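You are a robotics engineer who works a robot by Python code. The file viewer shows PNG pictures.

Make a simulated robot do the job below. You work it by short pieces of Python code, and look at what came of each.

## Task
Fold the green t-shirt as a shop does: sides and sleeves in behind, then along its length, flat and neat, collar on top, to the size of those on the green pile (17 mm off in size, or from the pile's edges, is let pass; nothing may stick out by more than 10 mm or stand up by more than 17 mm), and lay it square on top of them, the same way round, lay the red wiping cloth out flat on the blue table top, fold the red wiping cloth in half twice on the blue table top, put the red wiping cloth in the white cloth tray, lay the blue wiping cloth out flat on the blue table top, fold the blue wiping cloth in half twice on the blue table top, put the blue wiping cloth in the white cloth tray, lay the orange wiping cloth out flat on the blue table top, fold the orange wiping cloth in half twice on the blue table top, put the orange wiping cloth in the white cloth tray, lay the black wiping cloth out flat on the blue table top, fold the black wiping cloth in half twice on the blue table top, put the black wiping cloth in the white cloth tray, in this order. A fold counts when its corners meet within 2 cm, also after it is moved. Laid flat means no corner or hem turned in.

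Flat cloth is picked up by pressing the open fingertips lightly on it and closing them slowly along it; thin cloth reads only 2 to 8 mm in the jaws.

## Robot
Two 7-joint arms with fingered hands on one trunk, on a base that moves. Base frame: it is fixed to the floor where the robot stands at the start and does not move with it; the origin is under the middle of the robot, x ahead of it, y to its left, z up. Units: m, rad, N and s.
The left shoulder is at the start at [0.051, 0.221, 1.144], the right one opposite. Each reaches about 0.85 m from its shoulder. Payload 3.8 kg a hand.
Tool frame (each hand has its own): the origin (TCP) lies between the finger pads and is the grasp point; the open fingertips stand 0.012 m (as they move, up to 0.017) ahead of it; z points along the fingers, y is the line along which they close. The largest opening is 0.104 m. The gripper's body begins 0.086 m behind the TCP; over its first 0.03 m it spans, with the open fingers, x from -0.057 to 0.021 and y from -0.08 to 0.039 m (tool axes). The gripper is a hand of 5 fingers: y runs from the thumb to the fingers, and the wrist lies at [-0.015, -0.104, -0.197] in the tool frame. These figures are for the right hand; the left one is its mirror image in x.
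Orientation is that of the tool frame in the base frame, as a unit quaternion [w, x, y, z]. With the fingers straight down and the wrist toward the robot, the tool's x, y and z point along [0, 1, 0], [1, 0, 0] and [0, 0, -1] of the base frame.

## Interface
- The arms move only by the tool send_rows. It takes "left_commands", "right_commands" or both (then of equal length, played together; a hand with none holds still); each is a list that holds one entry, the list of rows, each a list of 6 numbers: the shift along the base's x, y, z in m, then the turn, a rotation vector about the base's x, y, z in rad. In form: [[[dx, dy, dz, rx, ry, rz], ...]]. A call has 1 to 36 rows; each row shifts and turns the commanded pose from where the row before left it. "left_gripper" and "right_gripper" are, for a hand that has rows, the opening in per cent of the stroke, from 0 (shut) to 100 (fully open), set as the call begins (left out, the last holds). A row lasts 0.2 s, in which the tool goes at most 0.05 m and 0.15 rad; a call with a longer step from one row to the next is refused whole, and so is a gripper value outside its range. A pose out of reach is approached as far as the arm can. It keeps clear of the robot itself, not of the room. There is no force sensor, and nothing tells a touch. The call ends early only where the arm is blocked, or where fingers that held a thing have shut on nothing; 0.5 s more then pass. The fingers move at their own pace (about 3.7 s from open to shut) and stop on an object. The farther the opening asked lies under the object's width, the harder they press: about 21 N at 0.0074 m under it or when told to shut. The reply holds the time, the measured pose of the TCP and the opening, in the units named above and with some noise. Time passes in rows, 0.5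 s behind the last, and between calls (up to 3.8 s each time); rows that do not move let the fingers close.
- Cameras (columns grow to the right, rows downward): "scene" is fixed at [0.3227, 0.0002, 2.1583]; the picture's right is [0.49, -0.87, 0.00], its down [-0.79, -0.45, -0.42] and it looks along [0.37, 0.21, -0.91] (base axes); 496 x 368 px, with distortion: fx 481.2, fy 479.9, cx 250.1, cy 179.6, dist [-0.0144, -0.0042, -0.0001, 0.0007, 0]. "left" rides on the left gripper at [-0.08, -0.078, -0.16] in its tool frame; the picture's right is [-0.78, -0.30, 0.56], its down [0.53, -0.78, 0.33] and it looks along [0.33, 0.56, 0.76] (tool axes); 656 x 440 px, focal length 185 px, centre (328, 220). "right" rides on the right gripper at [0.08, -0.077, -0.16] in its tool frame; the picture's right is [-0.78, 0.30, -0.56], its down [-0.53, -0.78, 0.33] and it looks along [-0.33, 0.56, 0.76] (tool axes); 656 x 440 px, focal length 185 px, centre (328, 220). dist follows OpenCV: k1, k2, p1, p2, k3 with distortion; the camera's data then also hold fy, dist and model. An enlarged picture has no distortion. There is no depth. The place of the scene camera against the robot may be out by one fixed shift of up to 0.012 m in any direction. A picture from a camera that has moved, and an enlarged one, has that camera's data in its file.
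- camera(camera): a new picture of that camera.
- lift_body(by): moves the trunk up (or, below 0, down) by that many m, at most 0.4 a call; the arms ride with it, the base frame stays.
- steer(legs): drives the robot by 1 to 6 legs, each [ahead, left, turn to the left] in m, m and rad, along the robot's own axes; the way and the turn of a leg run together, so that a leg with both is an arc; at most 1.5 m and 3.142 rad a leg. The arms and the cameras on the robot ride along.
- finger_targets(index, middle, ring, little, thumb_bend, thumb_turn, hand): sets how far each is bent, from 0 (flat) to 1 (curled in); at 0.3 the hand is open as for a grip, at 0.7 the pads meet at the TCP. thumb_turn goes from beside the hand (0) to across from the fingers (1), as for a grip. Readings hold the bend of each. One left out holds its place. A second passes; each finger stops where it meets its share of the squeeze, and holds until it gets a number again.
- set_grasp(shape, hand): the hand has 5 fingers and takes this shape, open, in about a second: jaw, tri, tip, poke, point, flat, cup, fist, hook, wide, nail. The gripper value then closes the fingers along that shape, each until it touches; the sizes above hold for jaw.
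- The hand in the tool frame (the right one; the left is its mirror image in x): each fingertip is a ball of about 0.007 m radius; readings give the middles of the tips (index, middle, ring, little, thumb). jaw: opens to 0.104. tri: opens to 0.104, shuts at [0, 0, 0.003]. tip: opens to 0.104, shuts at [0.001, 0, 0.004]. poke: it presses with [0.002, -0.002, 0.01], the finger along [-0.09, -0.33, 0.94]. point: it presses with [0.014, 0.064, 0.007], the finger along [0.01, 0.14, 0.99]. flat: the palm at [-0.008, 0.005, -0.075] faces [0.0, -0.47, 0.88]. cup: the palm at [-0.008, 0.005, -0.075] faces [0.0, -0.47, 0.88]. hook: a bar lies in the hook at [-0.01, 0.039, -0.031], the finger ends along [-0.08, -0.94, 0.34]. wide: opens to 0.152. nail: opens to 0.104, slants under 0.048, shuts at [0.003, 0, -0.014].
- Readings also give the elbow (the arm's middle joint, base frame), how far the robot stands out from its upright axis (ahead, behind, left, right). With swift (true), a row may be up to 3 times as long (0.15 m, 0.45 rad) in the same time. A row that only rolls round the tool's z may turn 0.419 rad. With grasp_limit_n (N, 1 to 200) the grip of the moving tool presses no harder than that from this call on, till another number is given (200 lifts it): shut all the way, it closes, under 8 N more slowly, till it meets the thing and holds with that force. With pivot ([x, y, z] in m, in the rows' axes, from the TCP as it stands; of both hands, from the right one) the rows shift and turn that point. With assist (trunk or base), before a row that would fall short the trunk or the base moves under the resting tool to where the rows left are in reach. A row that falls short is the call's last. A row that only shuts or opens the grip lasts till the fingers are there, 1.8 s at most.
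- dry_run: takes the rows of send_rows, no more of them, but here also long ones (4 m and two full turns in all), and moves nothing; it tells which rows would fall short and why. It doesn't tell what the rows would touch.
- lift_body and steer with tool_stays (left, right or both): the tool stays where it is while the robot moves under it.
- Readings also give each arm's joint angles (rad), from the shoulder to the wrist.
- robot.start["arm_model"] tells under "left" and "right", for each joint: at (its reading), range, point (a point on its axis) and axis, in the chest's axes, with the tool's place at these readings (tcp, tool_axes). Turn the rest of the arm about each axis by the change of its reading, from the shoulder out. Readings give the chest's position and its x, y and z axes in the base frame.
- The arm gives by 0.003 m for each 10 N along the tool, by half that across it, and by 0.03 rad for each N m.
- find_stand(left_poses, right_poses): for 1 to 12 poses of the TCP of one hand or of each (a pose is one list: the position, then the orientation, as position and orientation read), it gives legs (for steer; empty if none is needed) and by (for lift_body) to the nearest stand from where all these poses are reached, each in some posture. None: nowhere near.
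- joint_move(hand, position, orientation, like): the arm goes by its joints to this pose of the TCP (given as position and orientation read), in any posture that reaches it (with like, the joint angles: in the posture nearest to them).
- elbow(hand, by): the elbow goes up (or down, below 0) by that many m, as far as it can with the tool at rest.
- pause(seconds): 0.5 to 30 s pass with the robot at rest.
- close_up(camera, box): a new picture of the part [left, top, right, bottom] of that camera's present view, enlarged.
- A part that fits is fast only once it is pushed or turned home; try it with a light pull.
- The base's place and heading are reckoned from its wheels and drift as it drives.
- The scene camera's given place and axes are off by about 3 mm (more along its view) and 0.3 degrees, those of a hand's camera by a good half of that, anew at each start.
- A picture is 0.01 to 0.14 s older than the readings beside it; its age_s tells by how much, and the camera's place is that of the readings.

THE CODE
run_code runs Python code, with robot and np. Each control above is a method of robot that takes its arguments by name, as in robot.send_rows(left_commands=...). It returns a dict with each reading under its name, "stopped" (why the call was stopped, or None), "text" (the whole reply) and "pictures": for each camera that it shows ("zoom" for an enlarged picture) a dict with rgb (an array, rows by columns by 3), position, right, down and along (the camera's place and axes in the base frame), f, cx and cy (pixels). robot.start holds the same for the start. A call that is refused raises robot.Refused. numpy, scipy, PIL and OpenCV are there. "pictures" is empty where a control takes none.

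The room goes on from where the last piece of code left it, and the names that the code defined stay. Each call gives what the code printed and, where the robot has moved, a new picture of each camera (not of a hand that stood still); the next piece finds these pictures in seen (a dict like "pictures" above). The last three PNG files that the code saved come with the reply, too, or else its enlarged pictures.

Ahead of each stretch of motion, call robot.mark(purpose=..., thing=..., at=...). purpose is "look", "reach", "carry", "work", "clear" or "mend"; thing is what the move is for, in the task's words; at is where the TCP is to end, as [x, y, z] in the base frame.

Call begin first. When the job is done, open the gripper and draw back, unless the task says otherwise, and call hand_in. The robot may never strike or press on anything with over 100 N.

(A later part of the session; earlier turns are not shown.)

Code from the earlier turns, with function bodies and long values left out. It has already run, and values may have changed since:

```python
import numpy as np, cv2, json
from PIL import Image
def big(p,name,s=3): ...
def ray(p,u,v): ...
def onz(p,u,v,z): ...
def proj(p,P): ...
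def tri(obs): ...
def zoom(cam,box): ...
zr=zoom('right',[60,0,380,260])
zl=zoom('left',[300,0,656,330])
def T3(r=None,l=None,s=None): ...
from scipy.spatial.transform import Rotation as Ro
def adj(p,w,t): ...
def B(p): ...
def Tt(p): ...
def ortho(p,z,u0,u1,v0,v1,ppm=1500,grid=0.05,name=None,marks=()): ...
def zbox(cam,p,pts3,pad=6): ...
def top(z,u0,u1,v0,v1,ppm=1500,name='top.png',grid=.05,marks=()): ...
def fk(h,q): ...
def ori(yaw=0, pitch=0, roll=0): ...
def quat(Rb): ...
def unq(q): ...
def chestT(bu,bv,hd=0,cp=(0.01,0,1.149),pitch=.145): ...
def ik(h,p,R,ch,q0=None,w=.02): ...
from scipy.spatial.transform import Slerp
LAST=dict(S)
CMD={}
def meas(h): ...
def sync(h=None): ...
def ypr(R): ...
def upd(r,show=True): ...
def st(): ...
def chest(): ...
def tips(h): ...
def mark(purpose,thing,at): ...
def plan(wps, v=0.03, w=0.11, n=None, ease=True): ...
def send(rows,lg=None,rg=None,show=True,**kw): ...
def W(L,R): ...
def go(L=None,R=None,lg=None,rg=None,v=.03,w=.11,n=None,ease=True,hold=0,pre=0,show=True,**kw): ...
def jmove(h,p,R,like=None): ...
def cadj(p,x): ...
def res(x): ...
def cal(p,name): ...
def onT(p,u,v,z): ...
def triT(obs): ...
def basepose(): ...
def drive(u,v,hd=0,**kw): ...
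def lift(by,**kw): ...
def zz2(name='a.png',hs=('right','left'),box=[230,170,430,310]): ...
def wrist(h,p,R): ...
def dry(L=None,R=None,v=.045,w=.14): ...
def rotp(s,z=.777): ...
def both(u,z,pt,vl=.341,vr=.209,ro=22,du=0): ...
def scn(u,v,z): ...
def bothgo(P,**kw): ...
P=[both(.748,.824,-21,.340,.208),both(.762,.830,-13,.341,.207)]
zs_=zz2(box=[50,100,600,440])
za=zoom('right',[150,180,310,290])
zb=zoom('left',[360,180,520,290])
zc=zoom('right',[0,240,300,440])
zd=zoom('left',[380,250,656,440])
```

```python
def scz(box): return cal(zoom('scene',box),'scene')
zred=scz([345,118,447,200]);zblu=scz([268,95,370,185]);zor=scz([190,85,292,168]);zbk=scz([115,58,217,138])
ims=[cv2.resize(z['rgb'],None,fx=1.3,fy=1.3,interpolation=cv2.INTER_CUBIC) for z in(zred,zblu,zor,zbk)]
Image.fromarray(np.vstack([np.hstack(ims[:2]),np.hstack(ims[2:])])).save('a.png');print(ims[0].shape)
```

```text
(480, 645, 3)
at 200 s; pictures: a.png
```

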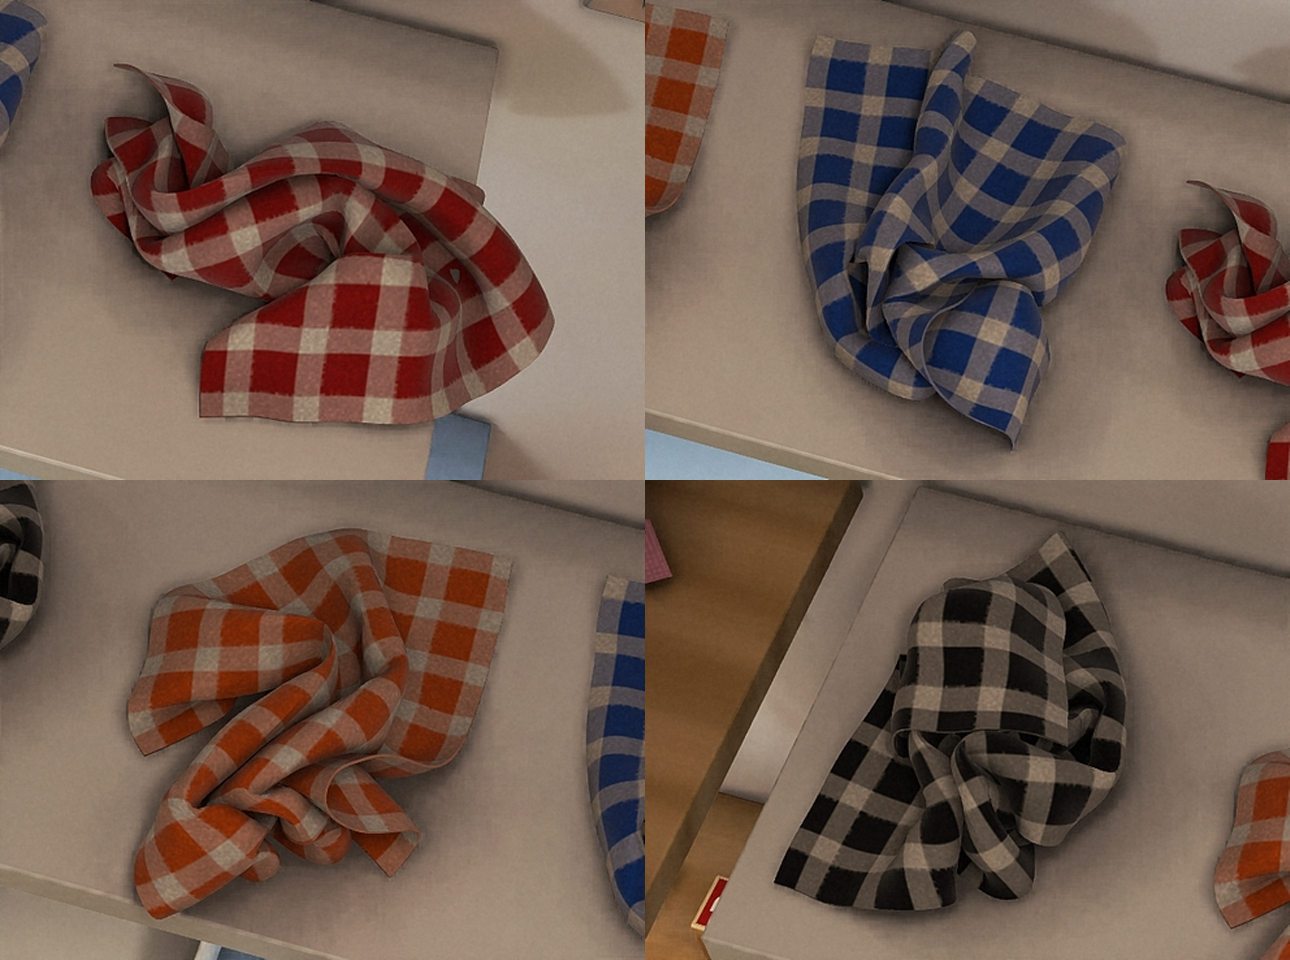

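```python
print('flat',onT(zred,200/1.3,416/1.3,1.10))
print('stand',triT([(zred,116/1.3,66/1.3),(cal(zl,'left'),622/2,196/2),(cal(zr,'right'),989/2,339/2)]))
print('flat2',triT([(zred,200/1.3,416/1.3),(cal(zl,'left'),746/2,176/2),(cal(zr,'right'),1012/2,457/2)]))
print('period',np.linalg.norm(onT(zred,309/1.3,368/1.3,1.10)-onT(zred,380/1.3,370/1.3,1.10)))
ortho(zred,1.11,.78,1.08,-.40,-.08,2400,.02,'b.png')
```

```text
flat [ 0.853 -0.229  1.1  ]
stand (array([ 1.001, -0.159,  1.113]), [array([-1.9, -2.5]), array([ 0.4, -0.7]), array([-0.2,  0.6])])
flat2 (array([ 0.871, -0.226,  1.094]), [array([ -1.2, -24.6]), array([9.1, 1.3]), array([-0.6, -2.2])])
period 0.02962075062532673
at 200 s; pictures: b.png
```

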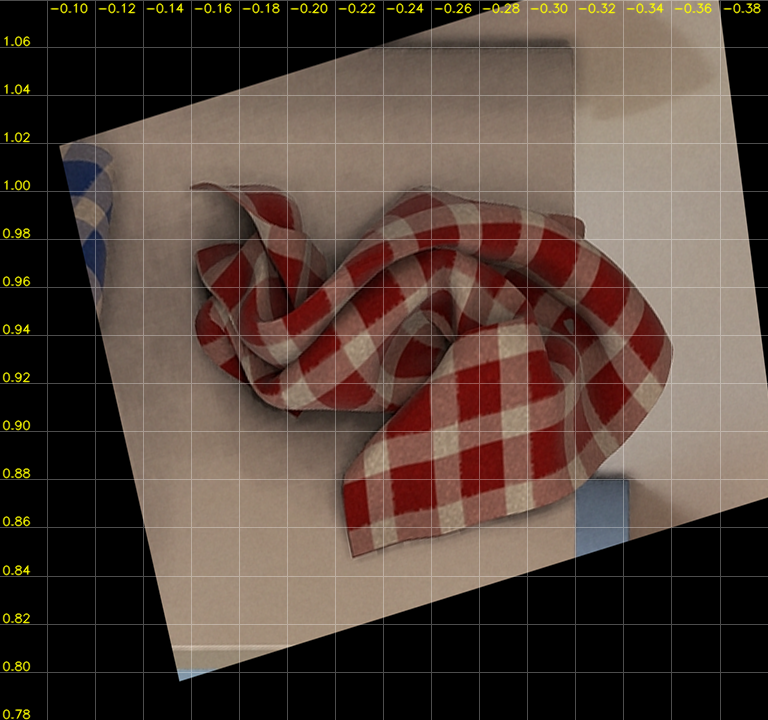

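```python
def G(L=None,R=None,**kw):
    if not dry(L,R): raise RuntimeError('dry')
    return go(L,R,**kw)
mark('reach','red wiping cloth',(.74,-.24,1.09))
G(L=[((.66,.46,.93),ori(-30,20,-10)),((.62,.50,.95),ori(-60,35,0))],R=[((.70,.14,1.0),ori(0,35,12)),((.735,.153,1.09),ori(0,63,0))],lg=55,rg=70,v=.03,show=False)
drive(.10,-.13)
za=zoom('right',[200,130,420,300]);big(za,'a.png',1)
zt=top(1.125,.70,.96,-.36,-.12,3000,'b.png',grid=.02,marks=tips('right')[:4]);print(tips('right'))
```

```text
dry ok
l [0.612 0.114 0.949] [-58.5  35.   -0. ] err [0. 0. 0.] w 0.0571 elb [0.197 0.287 0.994] q [ 0.27  0.76  0.    1.66  1.84 -1.1  -1.11]
r [ 0.735 -0.232  1.089] [ 1.4 63.  -0.3] err [0. 0. 0.] w 0.0728 elb [ 0.27  -0.429  0.948] q [ 0.5   0.3  -0.52  1.91 -0.69 -0.7   0.98]
base [ 0.097 -0.133  0.003] [0.67, 0.38, 0.49, 0.36]
[[ 0.758 -0.225  1.126]
 [ 0.758 -0.243  1.126]
 [ 0.756 -0.259  1.128]
 [ 0.745 -0.274  1.136]
 [ 0.718 -0.232  1.048]]
at 205 s; pictures: scene, right, left, a.png, b.png
```

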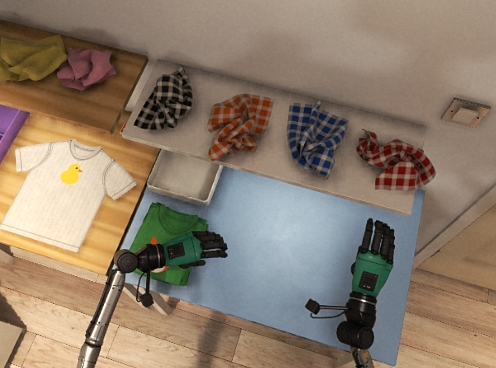

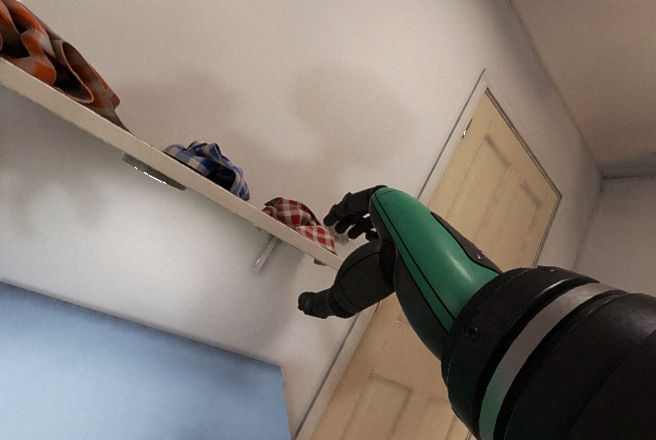

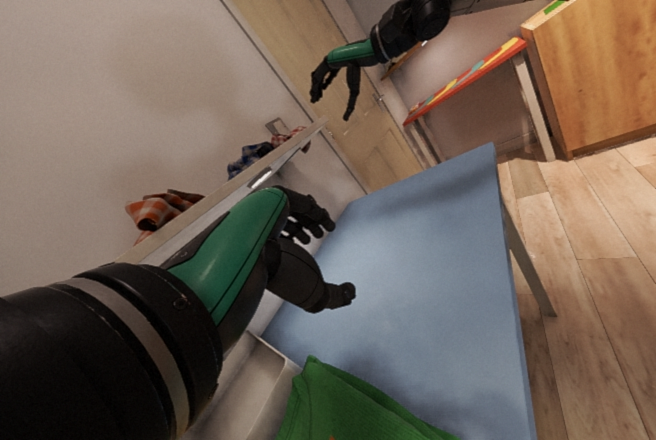

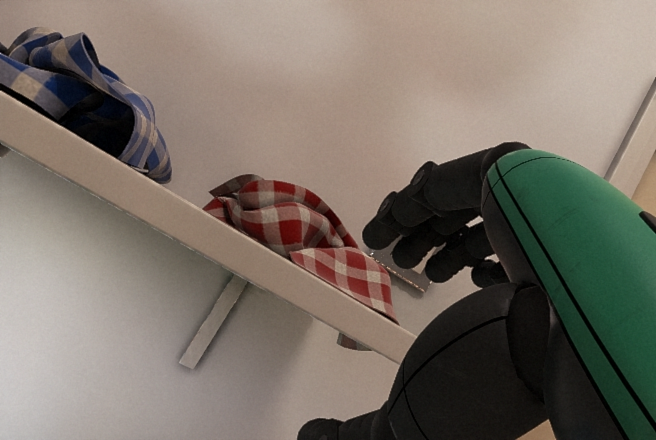

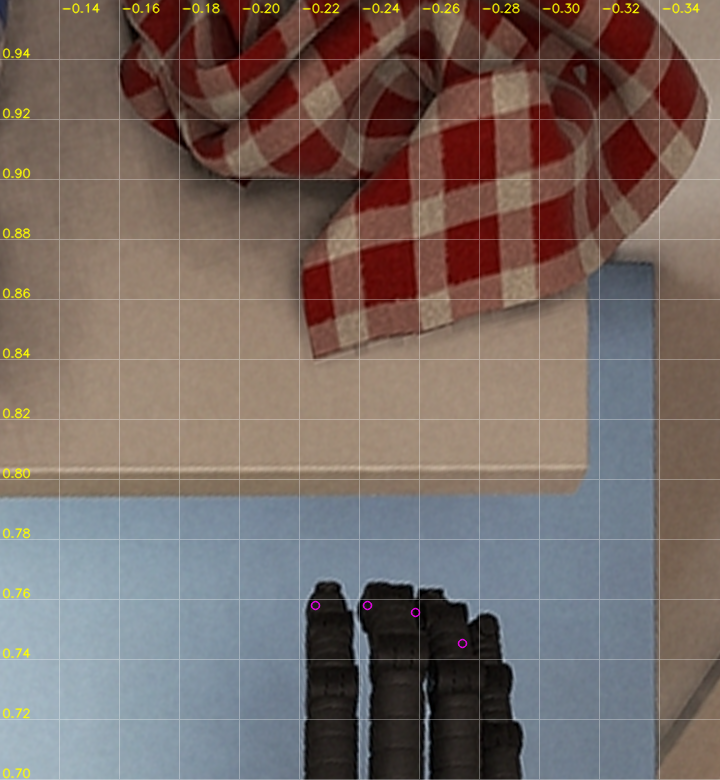

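```python
def onu(p,x,y,u):
    o,d=ray(p,x,y);o=Tt(o);d=Tt(d);return o+d*(u-o[0])/d[0]
print(onu(za,200,207,.817),onu(za,185,236,.817),onu(za,380,318,.817),onu(za,365,343,.817),Tt(za['position']))
RS=ori(0,66,0)
G(R=[((.80,-.237,1.085),RS),((.846,-.239,1.082),RS)],v=.025)
print(tips('right'));zz2(hs=['right'],box=[200,130,420,330])
```

```text
[ 0.817 -0.156  1.095] [ 0.817 -0.158  1.078] [ 0.817 -0.275  1.095] [ 0.817 -0.275  1.078] [ 0.555 -0.156  1.093]
dry ok
l [0.612 0.112 0.949] [-58.5  35.   -0. ] err [ 0.  -1.6  0.3] w 0.0571 elb [0.197 0.286 0.994] q [ 0.27  0.76  0.    1.66  1.84 -1.1  -1.11]
r [ 0.846 -0.24   1.083] [ 0.3 66.  -0.3] err [ 0.1 -0.6  0.5] w 0.0728 elb [ 0.338 -0.401  0.992] q [ 0.78  0.21 -0.56  1.38 -0.96 -0.51  1.34]
[[ 0.867 -0.234  1.121]
 [ 0.867 -0.251  1.121]
 [ 0.864 -0.267  1.123]
 [ 0.853 -0.282  1.13 ]
 [ 0.831 -0.24   1.041]]
at 207 s; pictures: scene, right, a.png
```

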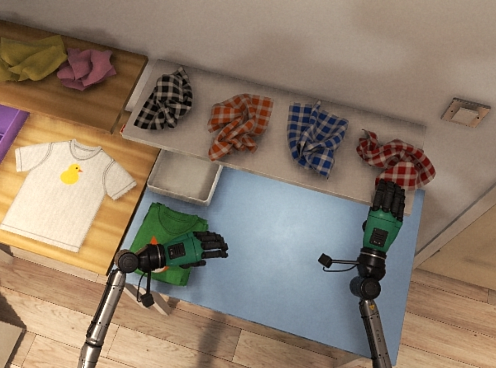

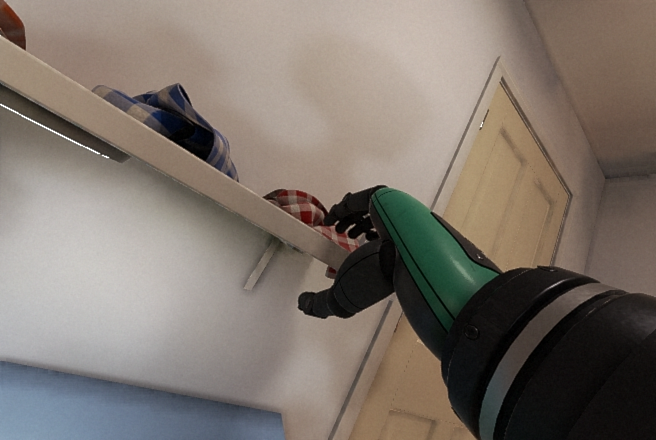

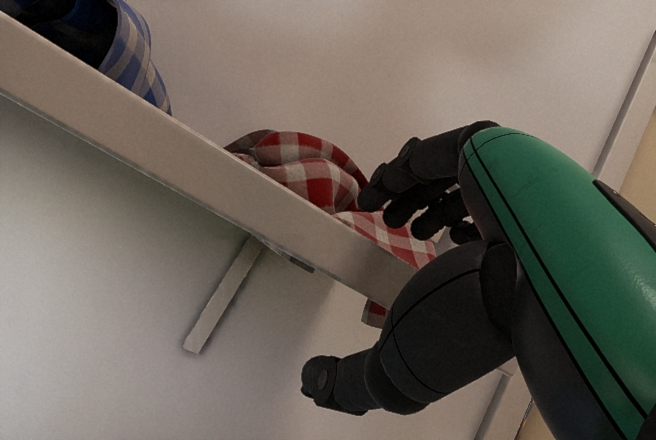

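```python
go(R=[((.851,-.239,1.064),None)],v=.008);print(tips('right'))
mark('work','red wiping cloth',(.803,-.239,1.104))
go(R=[((.802,-.239,1.064),None)],v=.014,show=False)
za=zoom('right',[230,160,420,300])
go(R=[((.804,-.239,1.103),None)],rg=0,n=13,ease=False,hold=2)
zb=zoom('right',[230,160,420,300]);Image.fromarray(np.hstack([za['rgb'],zb['rgb']])).save('a.png');print(LAST['right_fingertips'])
```

```text
l [0.612 0.112 0.95 ] [-58.5  35.   -0. ] err [-0.3 -1.6  0.5] w 0.0571 elb [0.197 0.286 0.995] q [ 0.26  0.76  0.    1.66  1.84 -1.1  -1.11]
r [ 0.85  -0.239  1.066] [ 0.2 66.2 -0.2] err [-1.2 -0.5  2.2] w 0.0736 elb [ 0.34  -0.405  0.995] q [ 0.8   0.23 -0.61  1.33 -1.05 -0.52  1.48]
[[ 0.871 -0.233  1.105]
 [ 0.871 -0.25   1.105]
 [ 0.868 -0.267  1.106]
 [ 0.857 -0.282  1.114]
 [ 0.835 -0.24   1.024]]
l [0.612 0.112 0.949] [-58.5  35.   -0. ] err [-0.1 -1.6  0.3] w 0.0571 elb [0.197 0.287 0.994] q [ 0.27  0.76  0.    1.66  1.84 -1.1  -1.11]
r [ 0.804 -0.24   1.104] [ 0.3 66.1 -0.4] err [ 0.1 -0.9  0.9] w 0.0064 elb [ 0.323 -0.434  0.987] q [ 0.74  0.33 -0.62  1.62 -0.79 -0.65  1.23]
[[0.0063, 0.0431, 0.0039], [-0.0108, 0.0007, 0.0055], [-0.0279, -0.0005, -0.0005], [-0.0427, 0.0022, -0.0123], [0.0004, -0.0033, 0.0033]]
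at 214 s; pictures: scene, right, a.png
```

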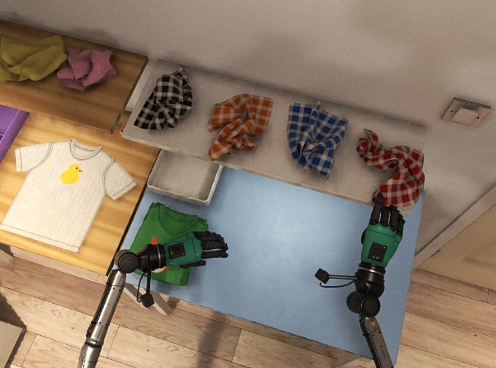

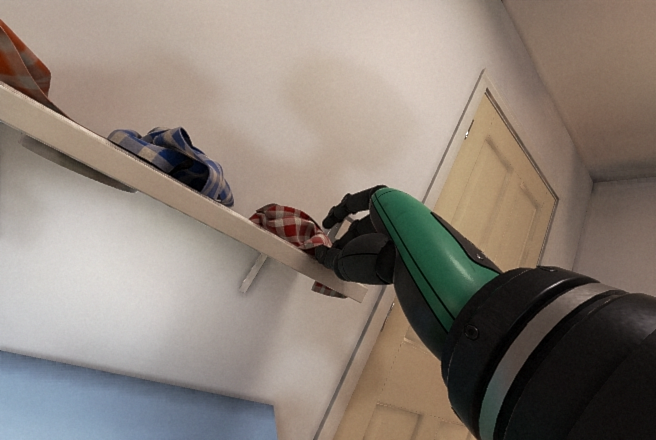

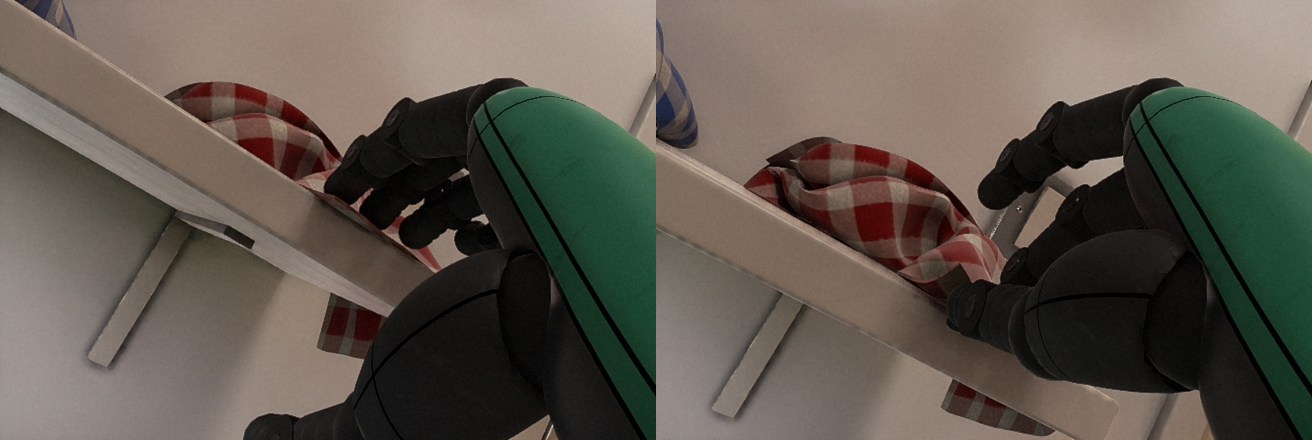

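```python
print(LAST['right_bend'])
r=robot.finger_targets(index=.74,hand='right');upd(r,False);print(LAST['right_bend'],LAST['right_fingertips'])
za=zoom('right',[230,160,420,300])
mark('carry','red wiping cloth',(.62,-.17,1.22))
G(R=[((.795,-.239,1.14),ori(0,60)),((.77,-.235,1.22),ori(0,50))],v=.02)
zb=zoom('right',[200,160,460,360]);Image.fromarray(np.hstack([za['rgb'],zb['rgb']])).save('a.png')
```

```text
[0.42, 0.71, 0.72, 0.72, 0.7, 1.0]
[0.7, 0.73, 0.7, 0.7, 0.7, 1.0] [[0.0062, 0.0079, 0.0019], [-0.0109, -0.003, 0.0034], [-0.0279, 0.0084, -0.0003], [-0.0425, 0.0086, -0.0114], [0.0007, -0.001, 0.0031]]
dry ok
l [0.612 0.112 0.949] [-58.5  35.   -0. ] err [-0.  -1.5  0.3] w 0.0571 elb [0.197 0.287 0.994] q [ 0.27  0.76  0.    1.66  1.84 -1.1  -1.11]
r [ 0.77  -0.236  1.22 ] [-0.1 50.3 -0. ] err [-0.1 -0.8  0.3] w 0.0 elb [ 0.38  -0.444  1.062] q [ 1.07  0.37 -0.62  1.78 -0.06 -1.15  0.73]
at 218 s; pictures: scene, right, a.png
```

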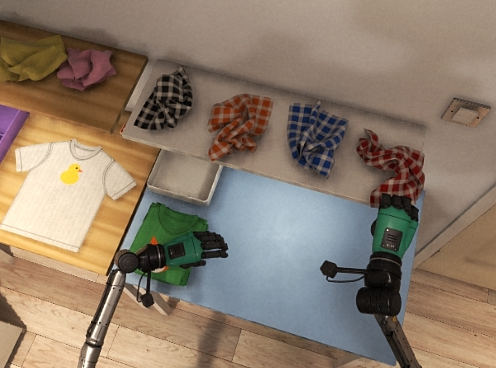

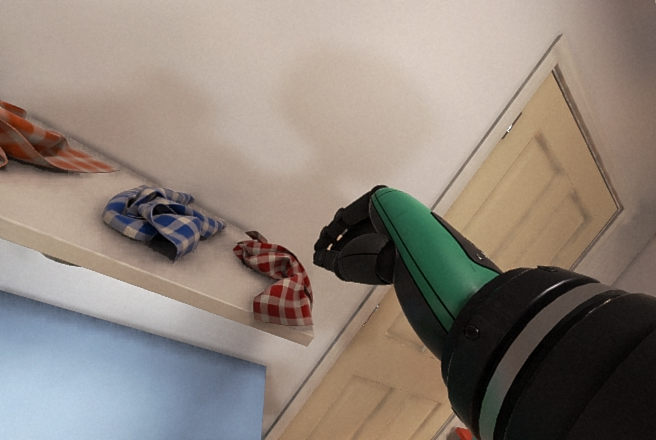

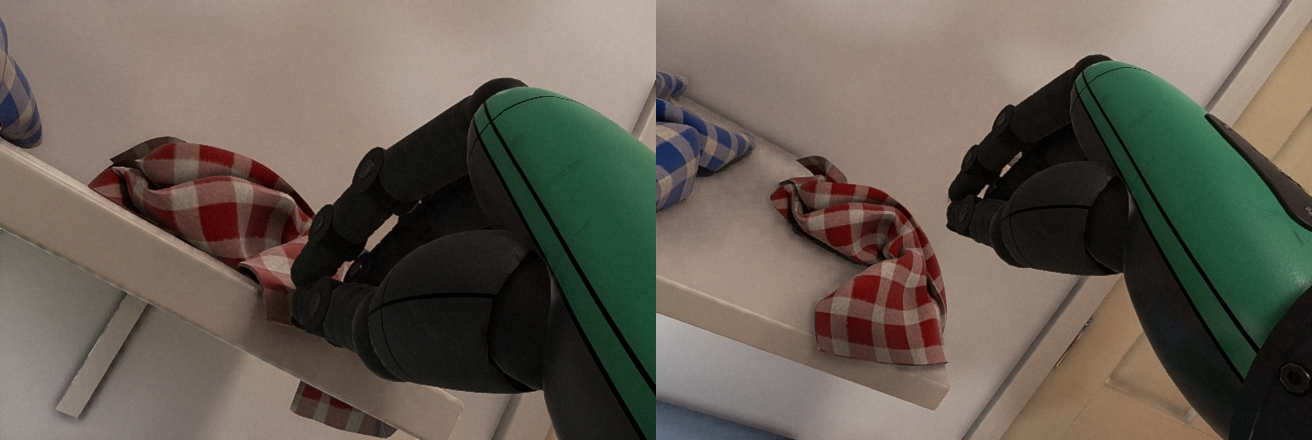

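```python
za=zoom('right',[225,225,335,345]);big(za,'a.png',1)
ortho(za,1.097,.76,.96,-.36,-.16,3000,.02,'b.png')
```

```text
at 218 s; pictures: a.png, b.png
```

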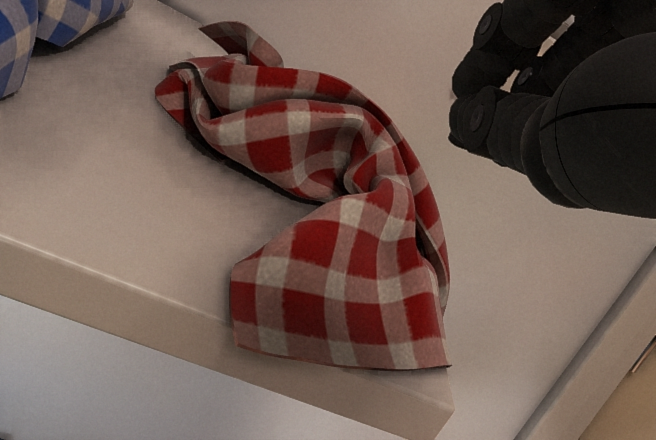

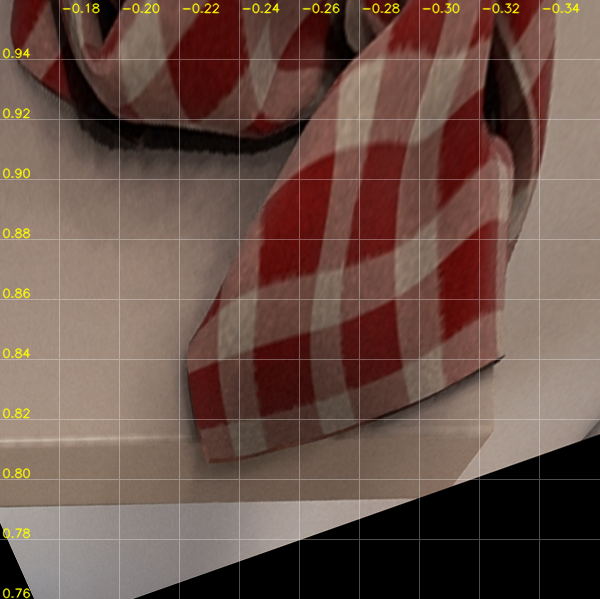

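```python
RS=ori(0,66,0)
mark('mend','red wiping cloth',(.803,-.243,1.107))
G(R=[((.775,-.24,1.13),ori(0,62)),((.79,-.243,1.092),RS),((.828,-.243,1.088),RS)],rg=52,v=.02,pre=2,show=False)
go(R=[((.828,-.243,1.074),None)],v=.007);print(tips('right'))
go(R=[((.804,-.243,1.074),None),((.802,-.243,1.081),None)],v=.01,show=False)
za=zoom('right',[230,160,420,320])
go(R=[((.803,-.243,1.107),None)],rg=0,n=9,ease=False,hold=3)
zb=zoom('right',[230,160,420,320]);Image.fromarray(np.hstack([za['rgb'],zb['rgb']])).save('a.png');print(LAST['right_fingertips'])
```

```text
dry ok
l [0.612 0.112 0.949] [-58.5  35.   -0. ] err [-0.1 -1.6  0.4] w 0.0571 elb [0.197 0.287 0.994] q [ 0.27  0.76  0.    1.66  1.84 -1.1  -1.11]
r [ 0.828 -0.244  1.074] [ 0.4 65.9 -0.4] err [-0.3 -1.5  0.1] w 0.0535 elb [ 0.327 -0.421  0.987] q [ 0.75  0.29 -0.61  1.47 -0.93 -0.56  1.36]
[[ 0.845 -0.238  1.104]
 [ 0.846 -0.255  1.104]
 [ 0.841 -0.273  1.105]
 [ 0.832 -0.288  1.113]
 [ 0.816 -0.245  1.041]]
l [0.612 0.112 0.949] [-58.5  35.   -0. ] err [-0.1 -1.6  0.3] w 0.0571 elb [0.197 0.287 0.994] q [ 0.27  0.76  0.    1.66  1.84 -1.1  -1.11]
r [ 0.803 -0.244  1.107] [ 0.2 65.9 -0.3] err [ 0.5 -1.5  0.2] w 0.0 elb [ 0.324 -0.439  0.99 ] q [ 0.75  0.35 -0.63  1.63 -0.76 -0.66  1.23]
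[[0.0015, 0.0063, 0.0041], [-0.0111, 0.0009, 0.0031], [-0.028, -0.0005, 0.0008], [-0.0436, 0.0014, -0.0123], [-0.0018, -0.0089, 0.0022]]
at 226 s; pictures: scene, right, a.png
```

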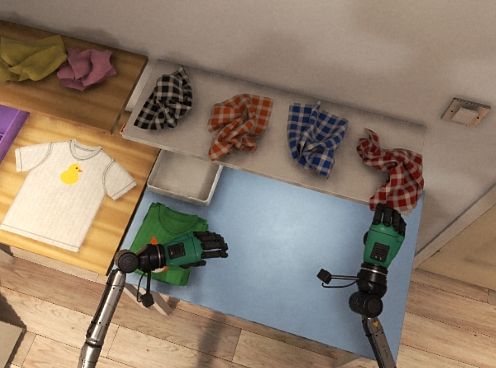

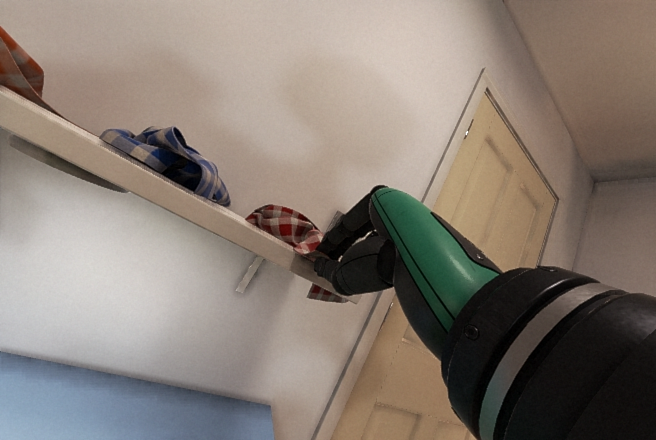

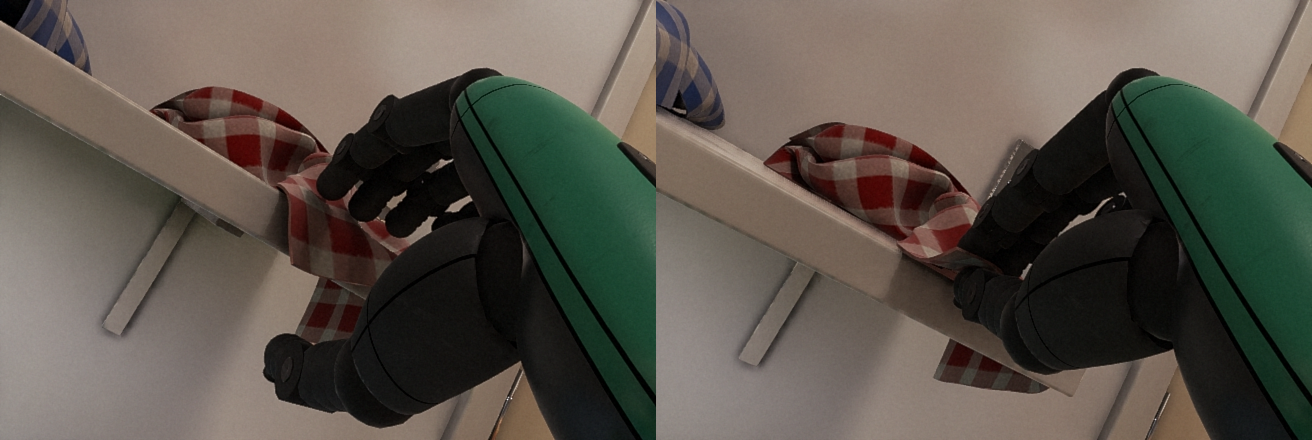

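```python
mark('carry','red wiping cloth',(.64,-.17,1.25))
G(R=[((.79,-.242,1.16),ori(0,58)),((.755,-.225,1.26),ori(0,45)),((.70,-.195,1.29),ori(0,38)),((.64,-.17,1.25),ori(0,32,5))],v=.025,hold=4)
za=zoom('right',[200,190,480,440]);zb=zoom('left',[200,0,560,260]);Image.fromarray(np.hstack([za['rgb'],zb['rgb']])).save('a.png')
```

```text
dry ok
l [0.612 0.112 0.949] [-58.5  35.   -0. ] err [-0.1 -1.6  0.3] w 0.0571 elb [0.197 0.286 0.995] q [ 0.26  0.76  0.    1.66  1.84 -1.1  -1.11]
r [ 0.639 -0.171  1.25 ] [ 0.1 32.   4.8] err [-0.5 -1.2  0.1] w 0.0 elb [ 0.406 -0.397  1.098] q [ 1.22  0.21 -0.6   2.    0.18 -1.79  0.72]
at 231 s; pictures: scene, right, a.png
```

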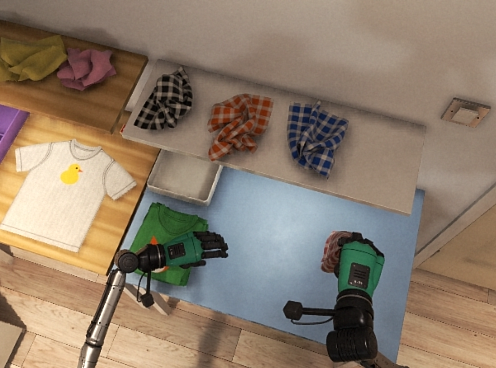

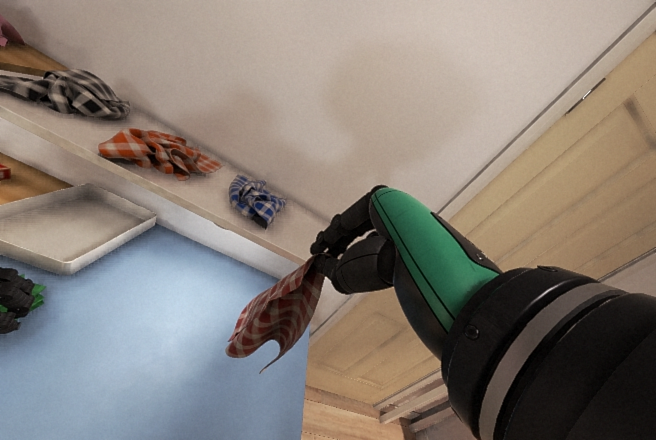

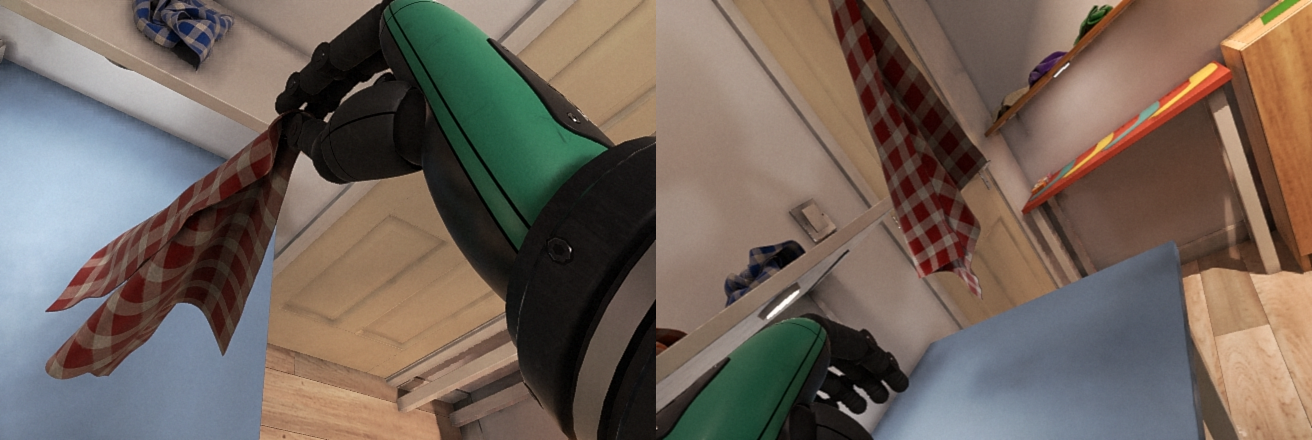

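```python
def pair(br,bl,s=1):
    global za,zb
    za=zoom('right',br);zb=zoom('left',bl)
    Image.fromarray(np.hstack([za['rgb'],zb['rgb']])).save('a.png')
pair([190,230,390,400],[230,0,460,190])
zt=top(1.0,.52,.76,-.29,-.05,2500,'b.png',grid=.02)
```

```text
at 235 s; pictures: a.png, b.png
```

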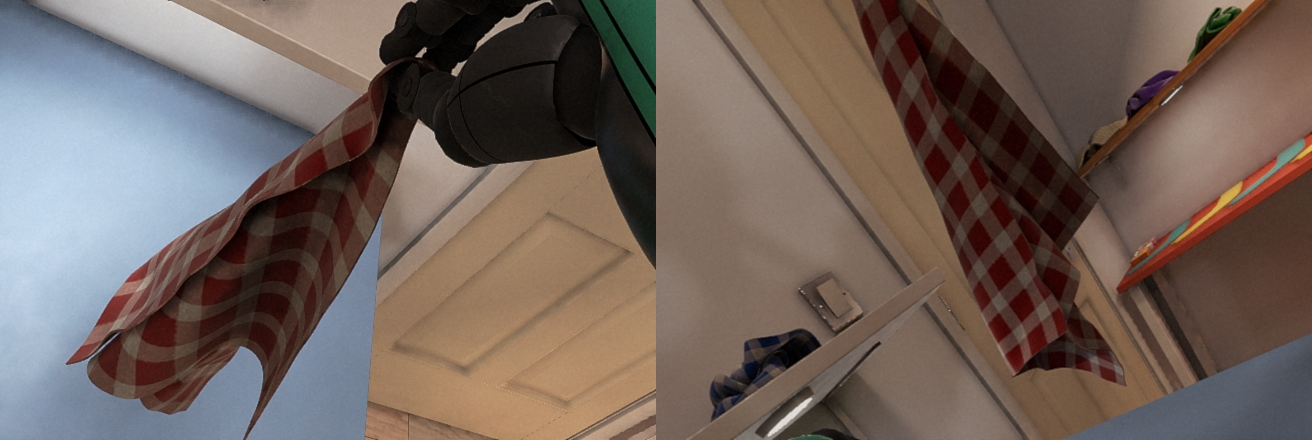

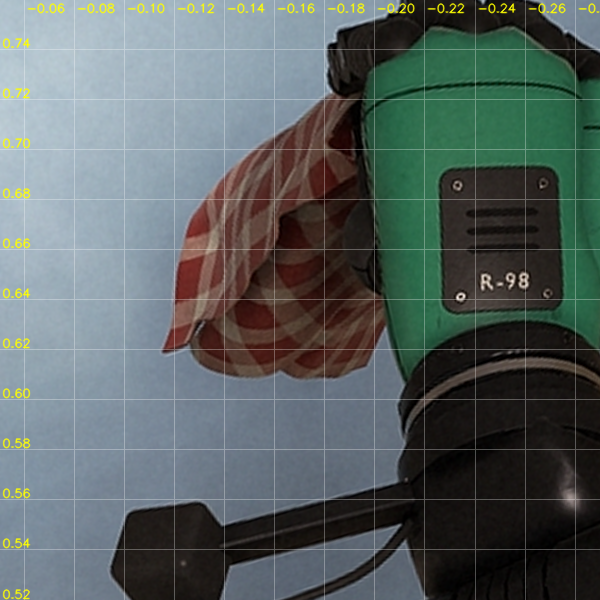

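```python
def sray(u,v,z): return (zt,*proj(zt,B((u,v,z))))
print('B',triT([(za,66,362),(zb,1066-656,332)]),triT([(za,66,362),(zb,1066-656,332),sray(.619,-.115,1.0)]))
print('B?',triT([(za,66,362),(zb,1014-656,375)]))
print('D',triT([(za,245,440),(zb,1098-656,197)]))
def epi(p1,x,y,p2,zs):
    for z in zs:
        P=onz(p1,x,y,z);print(Tt(P),proj(p2,P)+[656,0])
epi(za,66,362,zb,[.92,.96,1.0,1.04])
zc=zoom('left',[330,90,430,180]);zd=zoom('right',[195,310,295,390]);Image.fromarray(np.hstack([zd['rgb'],zc['rgb']])).save('a.png')
```

```text
B (array([ 0.624, -0.124,  0.976]), [array([-1.2,  4.8]), array([-2.7,  1. ])]) (array([ 0.623, -0.12 ,  0.977]), [array([-7.5,  2.7]), array([-4.5,  1.8]), array([3.9, 2.9])])
B? (array([ 0.649, -0.113,  0.967]), [array([  4.5, -43.5]), array([25.4, -9.9])])
D (array([ 0.59 , -0.216,  1.035]), [array([-1.1,  9.2]), array([-4.2,  2.4])])
[ 0.647 -0.125  0.92 ] [1077.066  401.913]
[ 0.632 -0.123  0.96 ] [1065.794  355.397]
[ 0.617 -0.122  1.   ] [1052.782  301.702]
[ 0.602 -0.12   1.04 ] [1037.594  239.026]
at 238 s; pictures: a.png
```

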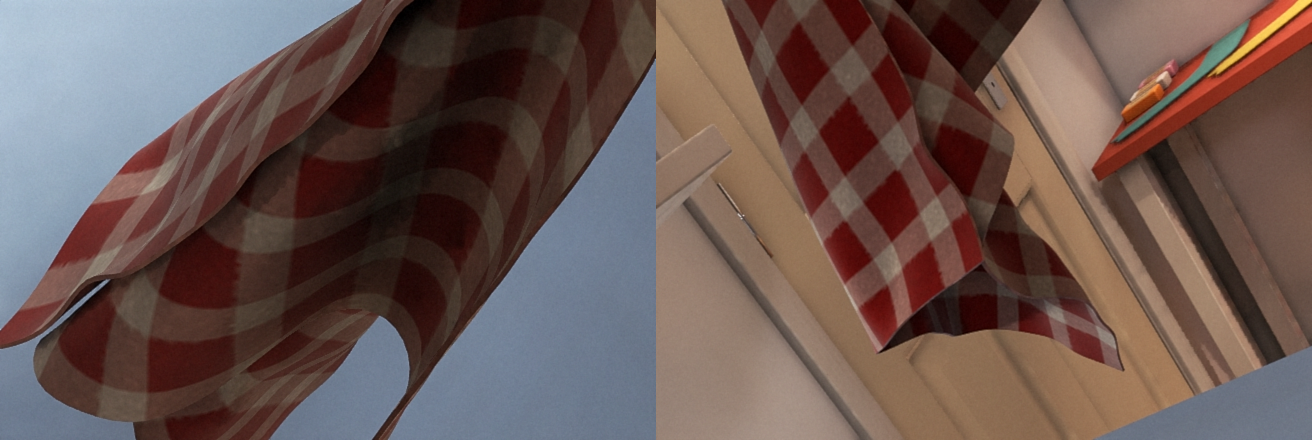

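```python
def side(az,el=0,h='left'):
    a=np.radians(az);e=np.radians(el)
    z=np.array([np.cos(a)*np.cos(e),np.sin(a)*np.cos(e),np.sin(e)])
    y=np.array([-np.sin(a),np.cos(a),0])*(1 if h=='left' else -1)
    return np.array([np.cross(y,z),y,z]).T
print(ik('left',(.64,-.08,.99),side(-45),chest(),LAST['left_joint angles']))
mark('reach','red wiping cloth',(.59,-.03,1.03))
G(L=[((.58,.05,.99),Slerp([0,1],Ro.from_matrix([CMD['left'][1],side(-45)]))(.55).as_matrix()),((.585,-.025,1.03),side(-45))],R=[((.64,-.15,1.25),ori(-10,32,5)),((.64,-.13,1.25),ori(-20,32,5))],lg=38,v=.025,hold=5)
pair([170,230,390,420],[220,90,460,350])
```

```text
(array([ 0.165,  0.435, -0.615,  2.01 ,  2.299,  0.624, -0.387]), np.float64(2.0442041652876516e-05), array([0.176, 0.194, 0.929]), array([ 0.427, -0.014,  0.975]))
dry ok
l [ 0.585 -0.027  1.03 ] [ 45.    0.1 -89.9] err [-0.3 -1.6 -0.2] w 0.0389 elb [0.135 0.263 0.963] q [ 0.    0.7  -0.5   2.32  2.42  0.7  -0.37]
r [ 0.64  -0.132  1.25 ] [-20.   32.    5.2] err [ 0.1 -1.7  0.2] w 0.0 elb [ 0.425 -0.392  1.217] q [ 1.68  0.22 -1.12  1.77  0.35 -1.98  1.31]
at 244 s; pictures: scene, right, left, a.png
```

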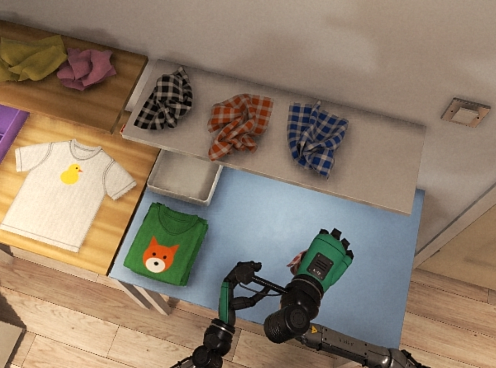

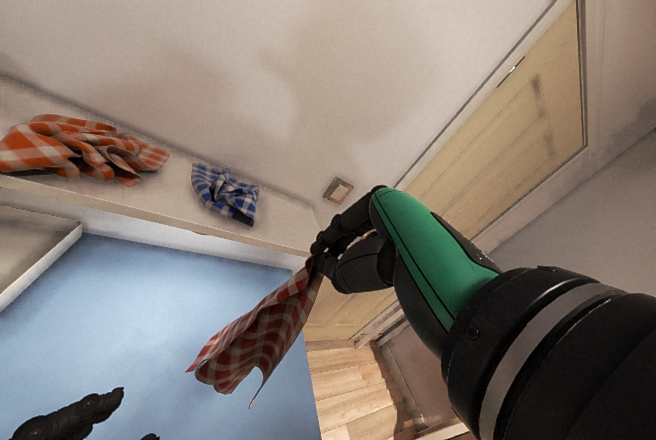

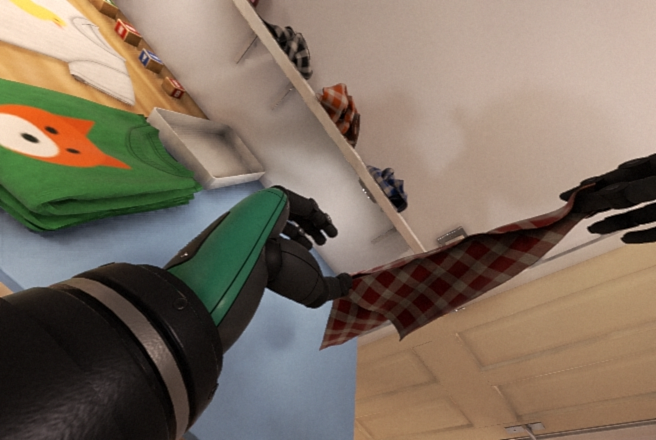

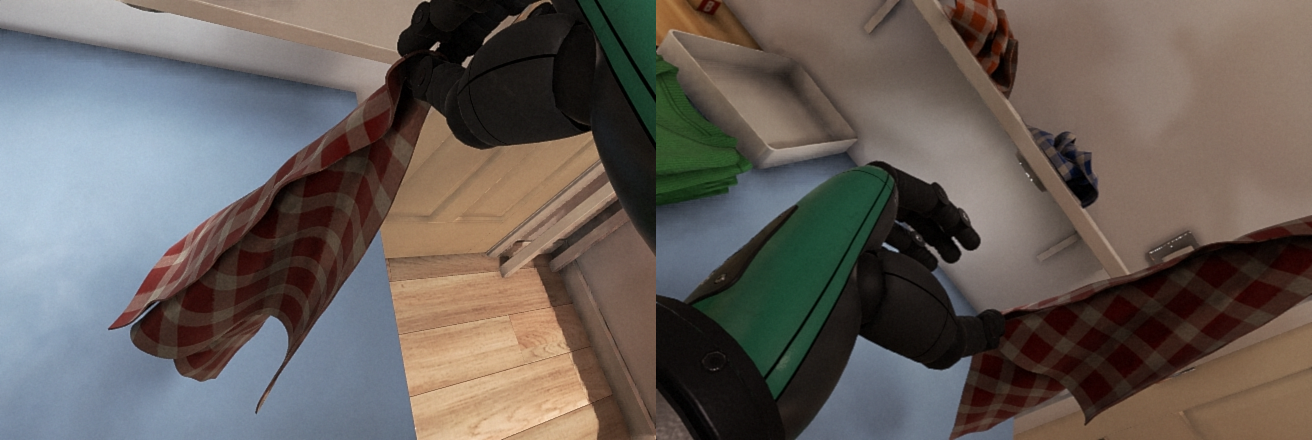

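```python
def match(p1,pts1,p2,poly,zr=(.85,1.25)):
    poly=np.array(poly,float);dense=np.vstack([np.linspace(a,b,40) for a,b in zip(poly[:-1],poly[1:])]);out=[]
    for x,y in pts1:
        zs=np.linspace(*zr,400);P=np.array([onz(p1,x,y,z) for z in zs]);q=proj(p2,P)
        d=np.linalg.norm(q[:,None]-dense[None],axis=2).min(1);i=d.argmin();out.append(Tt(P[i]));print(Tt(P[i]),d[i].round(1))
    return out
match(za,[(110,328),(135,322),(152,302),(200,277),(240,240),(270,205),(340,157)],zb,np.array([(975,322),(1003,316),(1030,312),(1090,297),(1130,280),(1180,262),(1210,246),(1260,240),(1300,232)])-[656,0])
print(onT(za,110,328,.977),onT(za,130,335,.96),onT(za,165,255,1.0))
print('D',triT([(za,256,413),(zb,1088-656,424)]))
zt=top(1.0,.54,.74,-.2,0,2500,'b.png',grid=.02)
```

```text
[ 0.64  -0.076  0.983] 5.6
[ 0.634 -0.084  1.007] 0.1
[ 0.643 -0.091  1.008] 0.2
[ 0.632 -0.1    1.067] 0.3
[ 0.628 -0.103  1.114] 0.2
[ 0.637 -0.111  1.132] 0.0
[ 0.629 -0.12   1.189] 0.2
[ 0.643 -0.077  0.977] [ 0.643 -0.092  0.96 ] [ 0.673 -0.095  1.   ]
D (array([ 0.576, -0.145,  1.036]), [array([0.7, 0.7]), array([-0.6, -0.9])])
at 244 s; pictures: b.png
```

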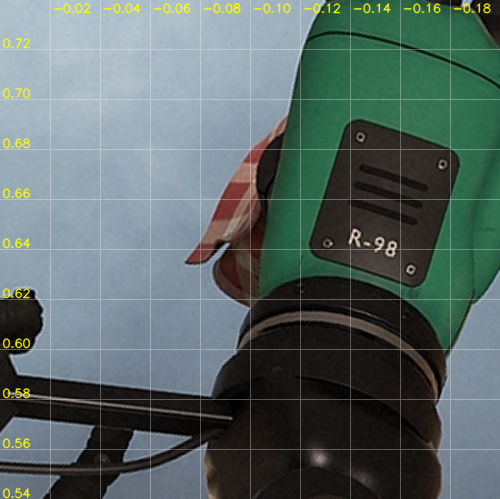

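```python
RS=side(-45);zd,yd=RS[:,2],RS[:,1]
E1=np.array([.632,-.10,1.07]);E2=np.array([.638,-.081,.996])
mark('reach','red wiping cloth',E2)
G(L=[(E1-.03*zd+.015*yd,None),(E1+.016*zd+.015*yd,None),((E1+E2)/2+.017*zd+.019*yd,None),(E2+.017*zd+.021*yd,None)],v=.014,hold=2)
pair([150,270,330,410],[270,190,430,330])
```

```text
dry ok
l [ 0.665 -0.08   0.995] [ 44.9  -0.  -89.9] err [-0.3 -1.4 -0.7] w 0.0389 elb [0.202 0.197 0.935] q [ 0.27  0.45 -0.65  1.95  2.36  0.64 -0.38]
r [ 0.64  -0.132  1.25 ] [-20.   32.    5.2] err [ 0.1 -1.8  0.2] w 0.0 elb [ 0.425 -0.392  1.217] q [ 1.68  0.22 -1.12  1.77  0.35 -1.98  1.31]
at 248 s; pictures: scene, left, a.png
```

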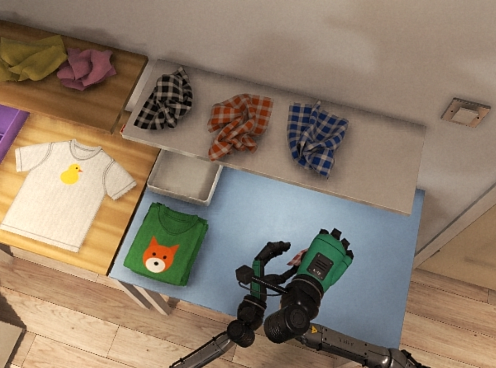

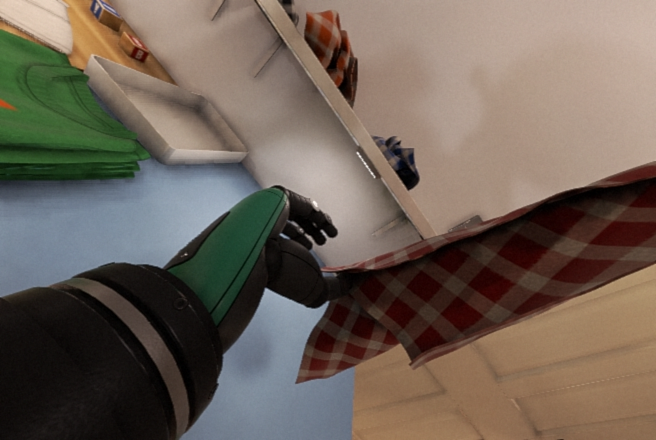

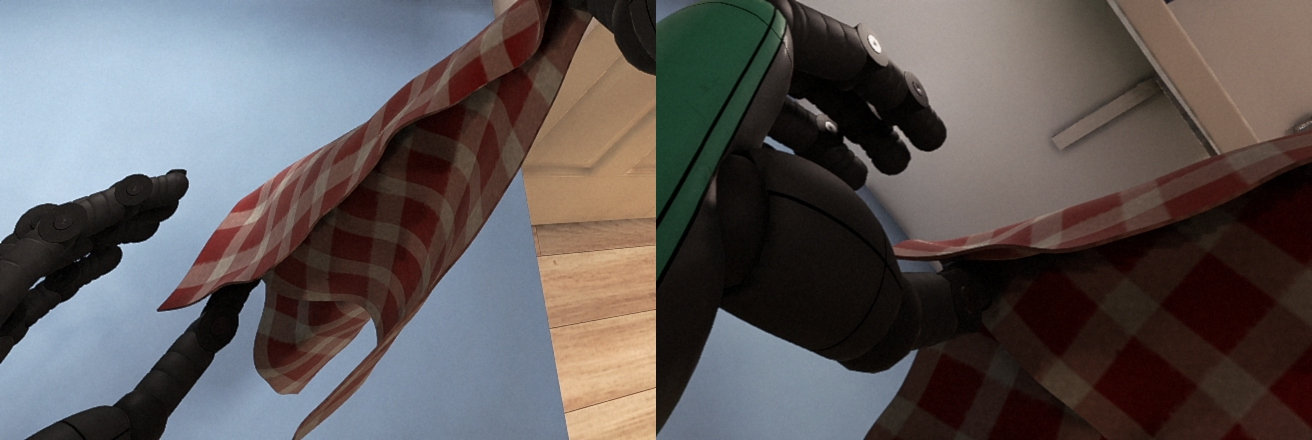

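```python
mark('work','red wiping cloth',(.6,.0,1.12))
go(L=[(CMD['left'][0]-.012*yd,None)],lg=0,n=7,ease=False,hold=2,show=False);print(LAST['left_fingertips'])
pair([150,270,330,410],[270,190,430,330]);big(zb,'b.png',1)
Rm=Slerp([0,1],Ro.from_matrix([CMD['left'][1],ori(0,20,-15)]))
G(L=[((.63,-.04,1.04),Rm(.4).as_matrix()),((.58,-.005,1.10),ori(0,20,-15))],R=[((.62,-.18,1.20),ori(-10,27,10)),((.58,-.245,1.10),ori(0,20,15))],v=.022,hold=2)
pair([0,100,450,440],[206,100,656,440])
```

```text
[[-0.0061, 0.004, 0.0057], [0.0116, 0.0028, 0.0036], [0.0284, -0.0007, 0.0], [0.0427, 0.0024, -0.012], [-0.0017, -0.0089, 0.0043]]
left hand would fall short: row 4, 5, 6, 7, 8, 9, 10, 11 (row 4: joint 5 at its end (1 is at the shoulder); short by 0.005 m and 0.052 rad; another posture of the arm reaches the last pose; with assist the robot looks for a place from which the rows are in reach)
Traceback (most recent call last):
  File "code78", line 6, in <module>
    G(L=[((.63,-.04,1.04),Rm(.4).as_matrix()),((.58,-.005,1.10),ori(0,20,-15))],R=[((.62,-.18,1.20),ori(-10,27,10)),((.58,-.245,1.10),ori(0,20,15))],v=.022,hold=2)
    ~^^^^^^^^^^^^^^^^^^^^^^^^^^^^^^^^^^^^^^^^^^^^^^^^^^^^^^^^^^^^^^^^^^^^^^^^^^^^^^^^^^^^^^^^^^^^^^^^^^^^^^^^^^^^^^^^^^^^^^^^^^^^^^^^^^^^^^^^^^^^^^^^^^^^^^^^^^^^^^
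  File "code66", line 3, in G
    if not dry(L,R): raise RuntimeError('dry')
                     ^^^^^^^^^^^^^^^^^^^^^^^^^
RuntimeError: dry
at 251 s; pictures: scene, left, a.png, b.png
```

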